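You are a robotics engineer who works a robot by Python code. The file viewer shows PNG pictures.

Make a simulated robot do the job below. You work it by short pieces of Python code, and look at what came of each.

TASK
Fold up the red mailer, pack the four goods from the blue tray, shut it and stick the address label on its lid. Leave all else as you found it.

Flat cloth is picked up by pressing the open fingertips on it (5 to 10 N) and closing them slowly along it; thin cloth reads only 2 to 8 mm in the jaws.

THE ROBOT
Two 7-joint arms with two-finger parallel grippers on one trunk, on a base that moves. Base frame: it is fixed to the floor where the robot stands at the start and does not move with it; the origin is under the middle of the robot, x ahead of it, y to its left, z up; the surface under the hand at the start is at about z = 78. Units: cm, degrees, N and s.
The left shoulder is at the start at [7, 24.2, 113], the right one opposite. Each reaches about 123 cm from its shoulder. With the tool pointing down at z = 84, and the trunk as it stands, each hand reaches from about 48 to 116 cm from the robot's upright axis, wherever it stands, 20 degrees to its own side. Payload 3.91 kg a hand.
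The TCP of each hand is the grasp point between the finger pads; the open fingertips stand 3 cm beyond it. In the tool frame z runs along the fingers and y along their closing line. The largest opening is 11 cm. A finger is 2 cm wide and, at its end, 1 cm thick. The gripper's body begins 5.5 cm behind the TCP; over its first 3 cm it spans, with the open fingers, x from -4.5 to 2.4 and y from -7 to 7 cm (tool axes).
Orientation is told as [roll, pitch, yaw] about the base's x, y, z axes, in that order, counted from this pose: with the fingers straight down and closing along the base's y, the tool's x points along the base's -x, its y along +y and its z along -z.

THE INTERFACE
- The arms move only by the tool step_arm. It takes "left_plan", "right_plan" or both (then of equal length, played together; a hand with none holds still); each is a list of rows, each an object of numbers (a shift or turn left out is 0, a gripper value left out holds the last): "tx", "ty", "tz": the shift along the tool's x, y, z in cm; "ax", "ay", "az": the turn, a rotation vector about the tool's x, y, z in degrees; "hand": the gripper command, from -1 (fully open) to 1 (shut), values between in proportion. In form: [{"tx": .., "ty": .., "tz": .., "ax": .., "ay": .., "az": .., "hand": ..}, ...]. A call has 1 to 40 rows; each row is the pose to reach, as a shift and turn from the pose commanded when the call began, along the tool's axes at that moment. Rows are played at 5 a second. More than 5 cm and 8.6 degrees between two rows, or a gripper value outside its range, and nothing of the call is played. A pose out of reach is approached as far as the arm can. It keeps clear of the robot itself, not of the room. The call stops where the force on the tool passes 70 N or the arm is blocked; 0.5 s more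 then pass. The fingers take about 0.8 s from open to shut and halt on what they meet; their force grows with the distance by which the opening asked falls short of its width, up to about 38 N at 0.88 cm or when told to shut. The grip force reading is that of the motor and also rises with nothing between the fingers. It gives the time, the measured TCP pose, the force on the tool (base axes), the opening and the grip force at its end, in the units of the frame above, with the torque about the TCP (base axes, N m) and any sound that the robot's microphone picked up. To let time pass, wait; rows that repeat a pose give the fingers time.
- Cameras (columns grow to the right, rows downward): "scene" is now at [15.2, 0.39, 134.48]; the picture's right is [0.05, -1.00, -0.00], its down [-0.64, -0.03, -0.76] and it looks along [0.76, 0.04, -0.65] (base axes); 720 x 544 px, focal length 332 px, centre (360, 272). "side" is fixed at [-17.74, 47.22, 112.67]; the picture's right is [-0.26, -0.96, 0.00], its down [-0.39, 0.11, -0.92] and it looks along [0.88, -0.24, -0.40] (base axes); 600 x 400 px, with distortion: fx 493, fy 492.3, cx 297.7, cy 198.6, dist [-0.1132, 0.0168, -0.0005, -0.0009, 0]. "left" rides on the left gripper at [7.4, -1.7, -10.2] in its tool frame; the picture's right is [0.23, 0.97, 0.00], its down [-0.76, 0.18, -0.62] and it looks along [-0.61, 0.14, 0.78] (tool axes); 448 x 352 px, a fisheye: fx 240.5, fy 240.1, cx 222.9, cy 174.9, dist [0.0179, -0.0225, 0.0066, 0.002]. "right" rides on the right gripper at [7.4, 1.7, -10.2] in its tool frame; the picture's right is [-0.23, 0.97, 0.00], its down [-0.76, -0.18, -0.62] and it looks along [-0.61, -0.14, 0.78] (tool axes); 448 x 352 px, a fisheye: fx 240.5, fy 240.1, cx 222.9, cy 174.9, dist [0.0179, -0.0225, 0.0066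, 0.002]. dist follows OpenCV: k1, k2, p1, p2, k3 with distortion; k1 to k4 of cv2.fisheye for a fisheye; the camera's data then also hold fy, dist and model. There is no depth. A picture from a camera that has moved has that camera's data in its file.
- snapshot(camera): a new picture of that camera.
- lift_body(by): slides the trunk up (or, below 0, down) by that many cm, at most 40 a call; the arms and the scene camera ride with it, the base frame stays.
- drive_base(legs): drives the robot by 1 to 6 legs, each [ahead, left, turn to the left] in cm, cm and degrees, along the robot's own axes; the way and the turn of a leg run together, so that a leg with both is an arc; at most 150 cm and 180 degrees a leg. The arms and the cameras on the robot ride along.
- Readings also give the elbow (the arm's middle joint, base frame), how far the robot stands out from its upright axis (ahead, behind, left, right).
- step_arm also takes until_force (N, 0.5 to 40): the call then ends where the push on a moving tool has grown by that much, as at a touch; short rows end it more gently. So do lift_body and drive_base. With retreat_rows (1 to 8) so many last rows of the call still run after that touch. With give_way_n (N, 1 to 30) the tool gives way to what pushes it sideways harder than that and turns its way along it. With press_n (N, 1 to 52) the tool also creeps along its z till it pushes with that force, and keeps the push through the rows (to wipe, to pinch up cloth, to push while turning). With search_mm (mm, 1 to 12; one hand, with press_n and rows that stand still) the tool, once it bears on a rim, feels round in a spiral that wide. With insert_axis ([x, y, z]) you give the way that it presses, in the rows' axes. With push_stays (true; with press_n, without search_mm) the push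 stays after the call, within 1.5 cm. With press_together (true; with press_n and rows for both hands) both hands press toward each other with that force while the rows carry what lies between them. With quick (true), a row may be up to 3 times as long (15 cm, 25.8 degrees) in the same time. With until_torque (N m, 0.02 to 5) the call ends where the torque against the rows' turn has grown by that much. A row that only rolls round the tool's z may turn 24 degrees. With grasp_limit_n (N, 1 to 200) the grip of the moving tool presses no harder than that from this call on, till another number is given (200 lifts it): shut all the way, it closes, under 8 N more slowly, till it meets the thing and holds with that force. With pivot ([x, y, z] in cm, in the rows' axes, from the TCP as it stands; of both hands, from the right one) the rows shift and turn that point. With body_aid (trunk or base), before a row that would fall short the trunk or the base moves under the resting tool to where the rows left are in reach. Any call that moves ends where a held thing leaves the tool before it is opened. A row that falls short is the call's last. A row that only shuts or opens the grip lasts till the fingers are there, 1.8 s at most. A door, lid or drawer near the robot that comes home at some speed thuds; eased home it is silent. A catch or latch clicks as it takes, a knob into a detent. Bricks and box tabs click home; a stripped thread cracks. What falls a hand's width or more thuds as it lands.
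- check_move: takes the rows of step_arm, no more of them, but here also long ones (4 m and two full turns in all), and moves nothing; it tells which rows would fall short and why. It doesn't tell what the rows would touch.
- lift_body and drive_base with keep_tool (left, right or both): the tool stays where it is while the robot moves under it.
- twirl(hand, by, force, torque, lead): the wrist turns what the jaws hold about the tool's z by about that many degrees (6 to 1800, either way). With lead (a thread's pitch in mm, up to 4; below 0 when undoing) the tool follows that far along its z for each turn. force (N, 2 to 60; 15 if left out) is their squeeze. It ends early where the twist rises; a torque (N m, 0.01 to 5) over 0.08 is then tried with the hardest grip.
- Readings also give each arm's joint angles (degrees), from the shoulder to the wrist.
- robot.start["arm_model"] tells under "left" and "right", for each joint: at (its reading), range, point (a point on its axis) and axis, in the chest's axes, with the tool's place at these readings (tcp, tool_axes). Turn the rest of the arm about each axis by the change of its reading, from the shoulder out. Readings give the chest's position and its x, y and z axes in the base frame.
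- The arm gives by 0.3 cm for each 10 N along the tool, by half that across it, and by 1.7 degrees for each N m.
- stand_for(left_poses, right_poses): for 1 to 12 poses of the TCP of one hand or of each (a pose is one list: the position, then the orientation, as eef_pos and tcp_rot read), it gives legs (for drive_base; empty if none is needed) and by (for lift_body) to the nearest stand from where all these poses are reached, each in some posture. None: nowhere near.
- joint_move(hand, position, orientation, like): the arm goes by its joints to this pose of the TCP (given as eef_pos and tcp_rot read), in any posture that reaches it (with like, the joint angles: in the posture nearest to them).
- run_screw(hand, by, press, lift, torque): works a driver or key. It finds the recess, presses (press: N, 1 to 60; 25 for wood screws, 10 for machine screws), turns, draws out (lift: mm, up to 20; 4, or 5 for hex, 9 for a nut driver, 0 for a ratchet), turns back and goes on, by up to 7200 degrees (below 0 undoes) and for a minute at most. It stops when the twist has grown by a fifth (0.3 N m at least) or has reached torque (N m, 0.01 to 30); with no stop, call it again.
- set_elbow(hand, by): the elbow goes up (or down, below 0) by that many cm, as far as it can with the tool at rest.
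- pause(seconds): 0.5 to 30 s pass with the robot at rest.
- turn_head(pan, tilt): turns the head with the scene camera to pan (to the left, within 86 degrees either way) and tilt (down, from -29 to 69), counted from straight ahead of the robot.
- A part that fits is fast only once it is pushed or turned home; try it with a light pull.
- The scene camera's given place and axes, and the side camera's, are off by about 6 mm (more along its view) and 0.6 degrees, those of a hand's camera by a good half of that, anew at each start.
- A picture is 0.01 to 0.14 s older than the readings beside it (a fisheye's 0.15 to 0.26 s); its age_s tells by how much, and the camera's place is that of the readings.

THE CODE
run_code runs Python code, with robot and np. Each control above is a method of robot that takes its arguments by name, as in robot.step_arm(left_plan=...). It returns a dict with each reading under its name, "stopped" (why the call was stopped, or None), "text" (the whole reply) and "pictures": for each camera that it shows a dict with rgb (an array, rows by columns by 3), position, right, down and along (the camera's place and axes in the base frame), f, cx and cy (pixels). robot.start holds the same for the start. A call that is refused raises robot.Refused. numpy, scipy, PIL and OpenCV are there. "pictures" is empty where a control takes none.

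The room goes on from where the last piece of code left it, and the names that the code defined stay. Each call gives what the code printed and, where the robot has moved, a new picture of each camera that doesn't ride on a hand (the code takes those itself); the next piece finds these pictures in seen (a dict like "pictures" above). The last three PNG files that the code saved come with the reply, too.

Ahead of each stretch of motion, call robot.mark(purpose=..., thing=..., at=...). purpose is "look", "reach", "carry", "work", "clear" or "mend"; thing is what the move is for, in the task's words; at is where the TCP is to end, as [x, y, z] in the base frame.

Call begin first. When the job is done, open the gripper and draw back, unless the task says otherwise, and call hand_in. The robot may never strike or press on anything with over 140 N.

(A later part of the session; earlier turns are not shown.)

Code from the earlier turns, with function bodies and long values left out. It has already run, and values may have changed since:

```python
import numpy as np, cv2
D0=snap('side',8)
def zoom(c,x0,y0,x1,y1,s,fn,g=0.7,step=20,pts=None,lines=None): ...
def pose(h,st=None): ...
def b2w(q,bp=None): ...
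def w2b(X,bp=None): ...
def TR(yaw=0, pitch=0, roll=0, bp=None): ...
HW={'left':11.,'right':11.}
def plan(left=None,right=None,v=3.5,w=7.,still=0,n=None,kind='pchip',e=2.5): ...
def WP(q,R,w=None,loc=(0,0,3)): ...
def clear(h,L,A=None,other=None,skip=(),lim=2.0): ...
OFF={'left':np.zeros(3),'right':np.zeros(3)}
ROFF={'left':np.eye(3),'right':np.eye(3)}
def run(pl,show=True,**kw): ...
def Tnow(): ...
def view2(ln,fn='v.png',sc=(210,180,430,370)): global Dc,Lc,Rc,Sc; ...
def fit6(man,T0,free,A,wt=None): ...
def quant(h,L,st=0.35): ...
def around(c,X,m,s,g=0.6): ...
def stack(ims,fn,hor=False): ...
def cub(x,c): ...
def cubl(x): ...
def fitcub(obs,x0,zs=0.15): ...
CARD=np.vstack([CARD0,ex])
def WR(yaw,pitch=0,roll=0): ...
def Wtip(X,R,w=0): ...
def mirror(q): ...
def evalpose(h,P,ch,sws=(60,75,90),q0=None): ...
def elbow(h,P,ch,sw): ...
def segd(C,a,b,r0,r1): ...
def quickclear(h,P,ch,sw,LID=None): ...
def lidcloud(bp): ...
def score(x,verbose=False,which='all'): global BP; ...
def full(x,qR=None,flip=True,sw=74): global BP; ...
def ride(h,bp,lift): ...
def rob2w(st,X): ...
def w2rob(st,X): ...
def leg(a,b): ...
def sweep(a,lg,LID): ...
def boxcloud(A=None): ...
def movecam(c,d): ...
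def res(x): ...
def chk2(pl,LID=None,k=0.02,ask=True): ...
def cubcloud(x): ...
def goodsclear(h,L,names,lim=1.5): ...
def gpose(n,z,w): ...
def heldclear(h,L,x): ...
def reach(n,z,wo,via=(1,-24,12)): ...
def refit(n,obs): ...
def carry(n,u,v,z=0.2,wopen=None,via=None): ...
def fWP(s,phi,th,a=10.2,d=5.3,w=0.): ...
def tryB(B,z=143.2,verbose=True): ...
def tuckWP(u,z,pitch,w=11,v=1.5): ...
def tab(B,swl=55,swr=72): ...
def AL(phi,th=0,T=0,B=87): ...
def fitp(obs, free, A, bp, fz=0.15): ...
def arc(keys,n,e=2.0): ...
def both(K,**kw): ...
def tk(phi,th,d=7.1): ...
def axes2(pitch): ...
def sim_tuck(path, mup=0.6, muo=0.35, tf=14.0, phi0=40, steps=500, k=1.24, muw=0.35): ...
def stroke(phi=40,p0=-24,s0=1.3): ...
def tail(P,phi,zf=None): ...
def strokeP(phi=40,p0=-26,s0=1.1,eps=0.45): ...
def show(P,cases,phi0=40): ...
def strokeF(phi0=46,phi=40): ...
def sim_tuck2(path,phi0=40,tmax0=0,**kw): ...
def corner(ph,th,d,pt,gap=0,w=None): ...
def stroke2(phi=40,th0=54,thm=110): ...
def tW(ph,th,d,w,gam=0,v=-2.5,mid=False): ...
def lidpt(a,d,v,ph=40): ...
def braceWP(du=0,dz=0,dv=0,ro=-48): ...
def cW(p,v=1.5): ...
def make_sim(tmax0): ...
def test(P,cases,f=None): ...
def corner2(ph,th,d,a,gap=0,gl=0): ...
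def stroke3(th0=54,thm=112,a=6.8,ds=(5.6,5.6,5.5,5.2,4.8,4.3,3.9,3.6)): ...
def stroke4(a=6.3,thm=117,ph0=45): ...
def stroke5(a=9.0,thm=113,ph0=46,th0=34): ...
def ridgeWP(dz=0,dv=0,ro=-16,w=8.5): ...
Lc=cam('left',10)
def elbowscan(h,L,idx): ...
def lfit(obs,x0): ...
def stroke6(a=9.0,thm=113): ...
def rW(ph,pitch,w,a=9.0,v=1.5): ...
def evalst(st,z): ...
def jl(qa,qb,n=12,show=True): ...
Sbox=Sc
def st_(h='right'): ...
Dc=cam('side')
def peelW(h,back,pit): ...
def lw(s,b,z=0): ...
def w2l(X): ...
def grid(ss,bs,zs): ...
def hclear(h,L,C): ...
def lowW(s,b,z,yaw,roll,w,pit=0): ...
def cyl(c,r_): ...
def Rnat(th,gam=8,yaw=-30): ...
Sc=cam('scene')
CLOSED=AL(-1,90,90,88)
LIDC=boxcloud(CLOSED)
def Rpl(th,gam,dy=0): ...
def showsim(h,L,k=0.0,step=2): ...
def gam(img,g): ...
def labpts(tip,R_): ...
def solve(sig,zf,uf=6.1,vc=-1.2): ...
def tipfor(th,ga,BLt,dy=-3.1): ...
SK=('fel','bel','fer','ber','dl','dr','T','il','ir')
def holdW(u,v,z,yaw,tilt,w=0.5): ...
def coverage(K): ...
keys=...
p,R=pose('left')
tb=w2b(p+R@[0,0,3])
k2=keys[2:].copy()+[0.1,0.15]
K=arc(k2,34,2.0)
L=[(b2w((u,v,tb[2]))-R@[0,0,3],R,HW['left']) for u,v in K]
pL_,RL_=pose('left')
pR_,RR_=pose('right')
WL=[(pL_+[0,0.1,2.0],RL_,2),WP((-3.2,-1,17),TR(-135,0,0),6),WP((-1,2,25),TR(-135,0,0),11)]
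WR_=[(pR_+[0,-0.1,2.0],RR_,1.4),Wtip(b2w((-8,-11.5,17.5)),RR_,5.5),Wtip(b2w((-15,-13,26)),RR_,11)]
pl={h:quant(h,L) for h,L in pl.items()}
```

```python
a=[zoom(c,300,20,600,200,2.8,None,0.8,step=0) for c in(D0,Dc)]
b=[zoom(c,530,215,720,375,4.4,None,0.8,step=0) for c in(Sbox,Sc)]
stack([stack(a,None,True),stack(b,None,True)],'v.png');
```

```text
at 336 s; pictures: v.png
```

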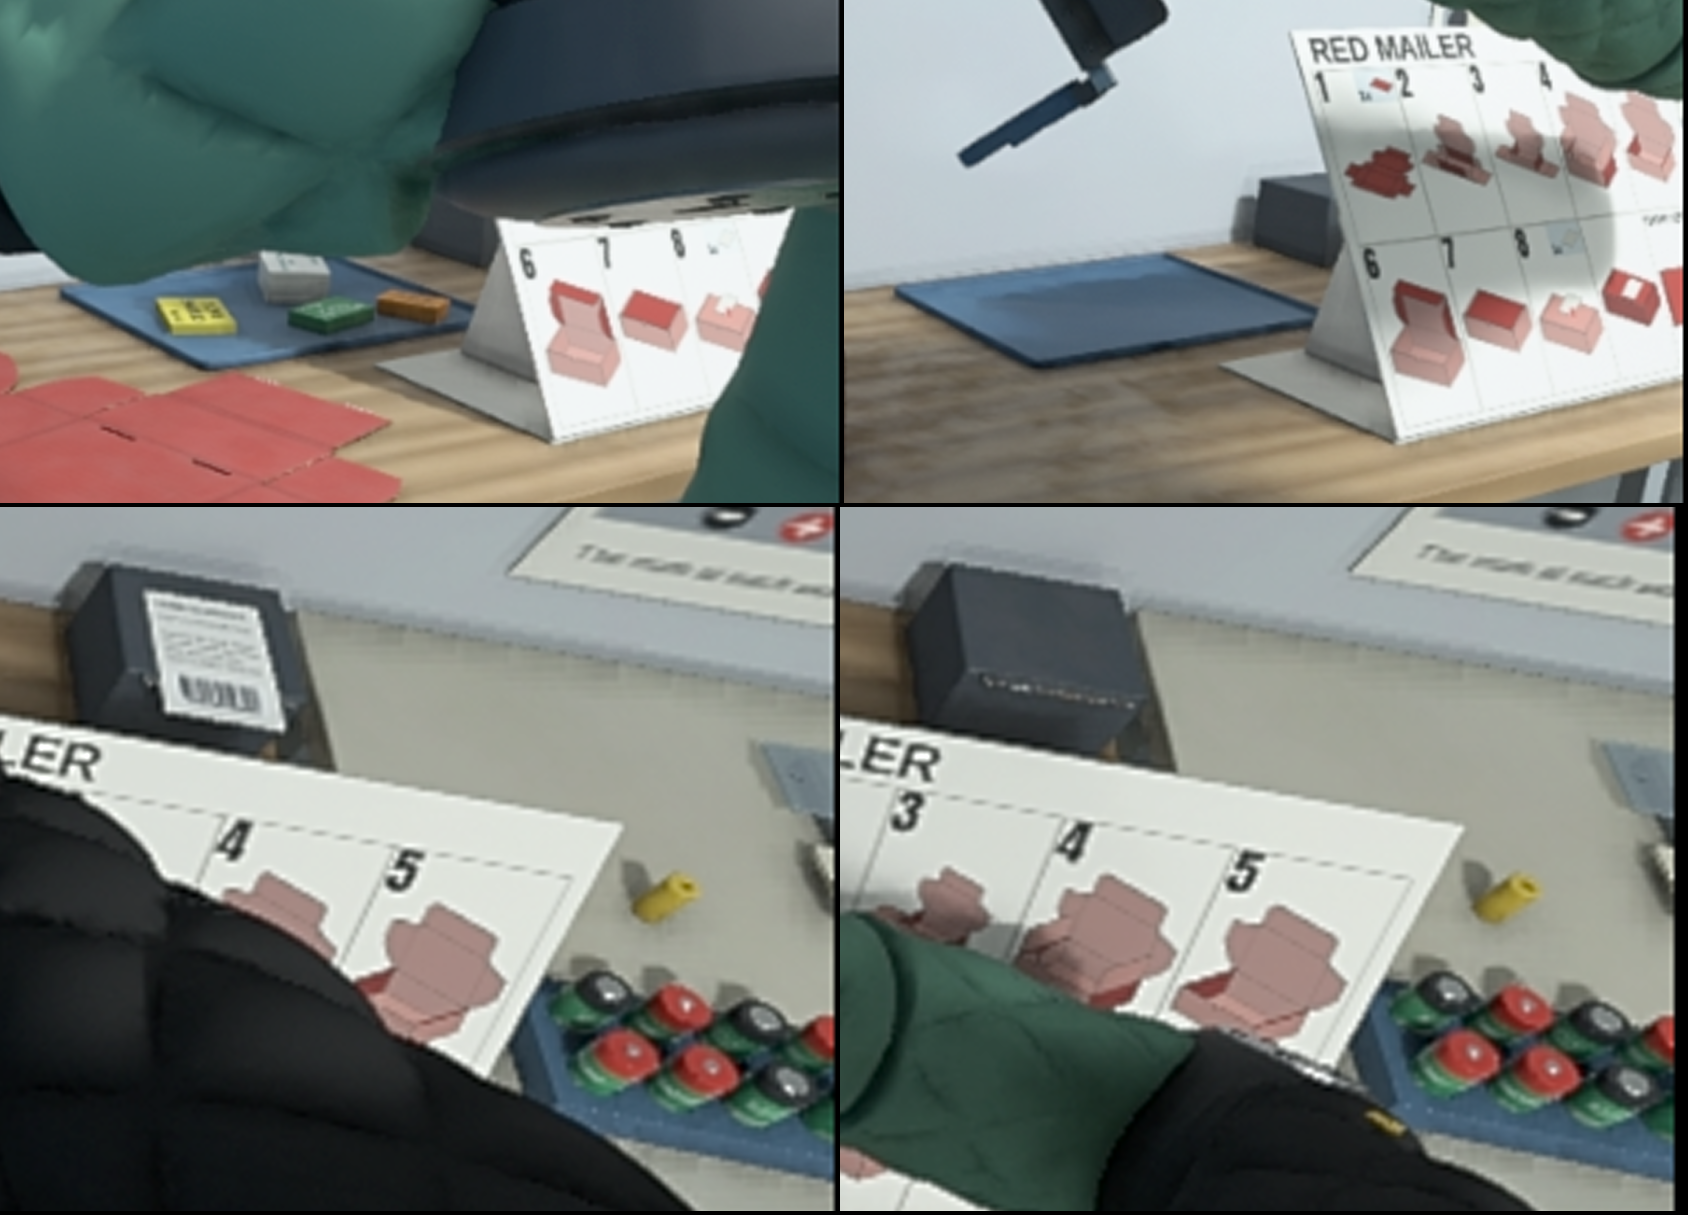

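Request:
hand_in()

```text
Handed in.
```

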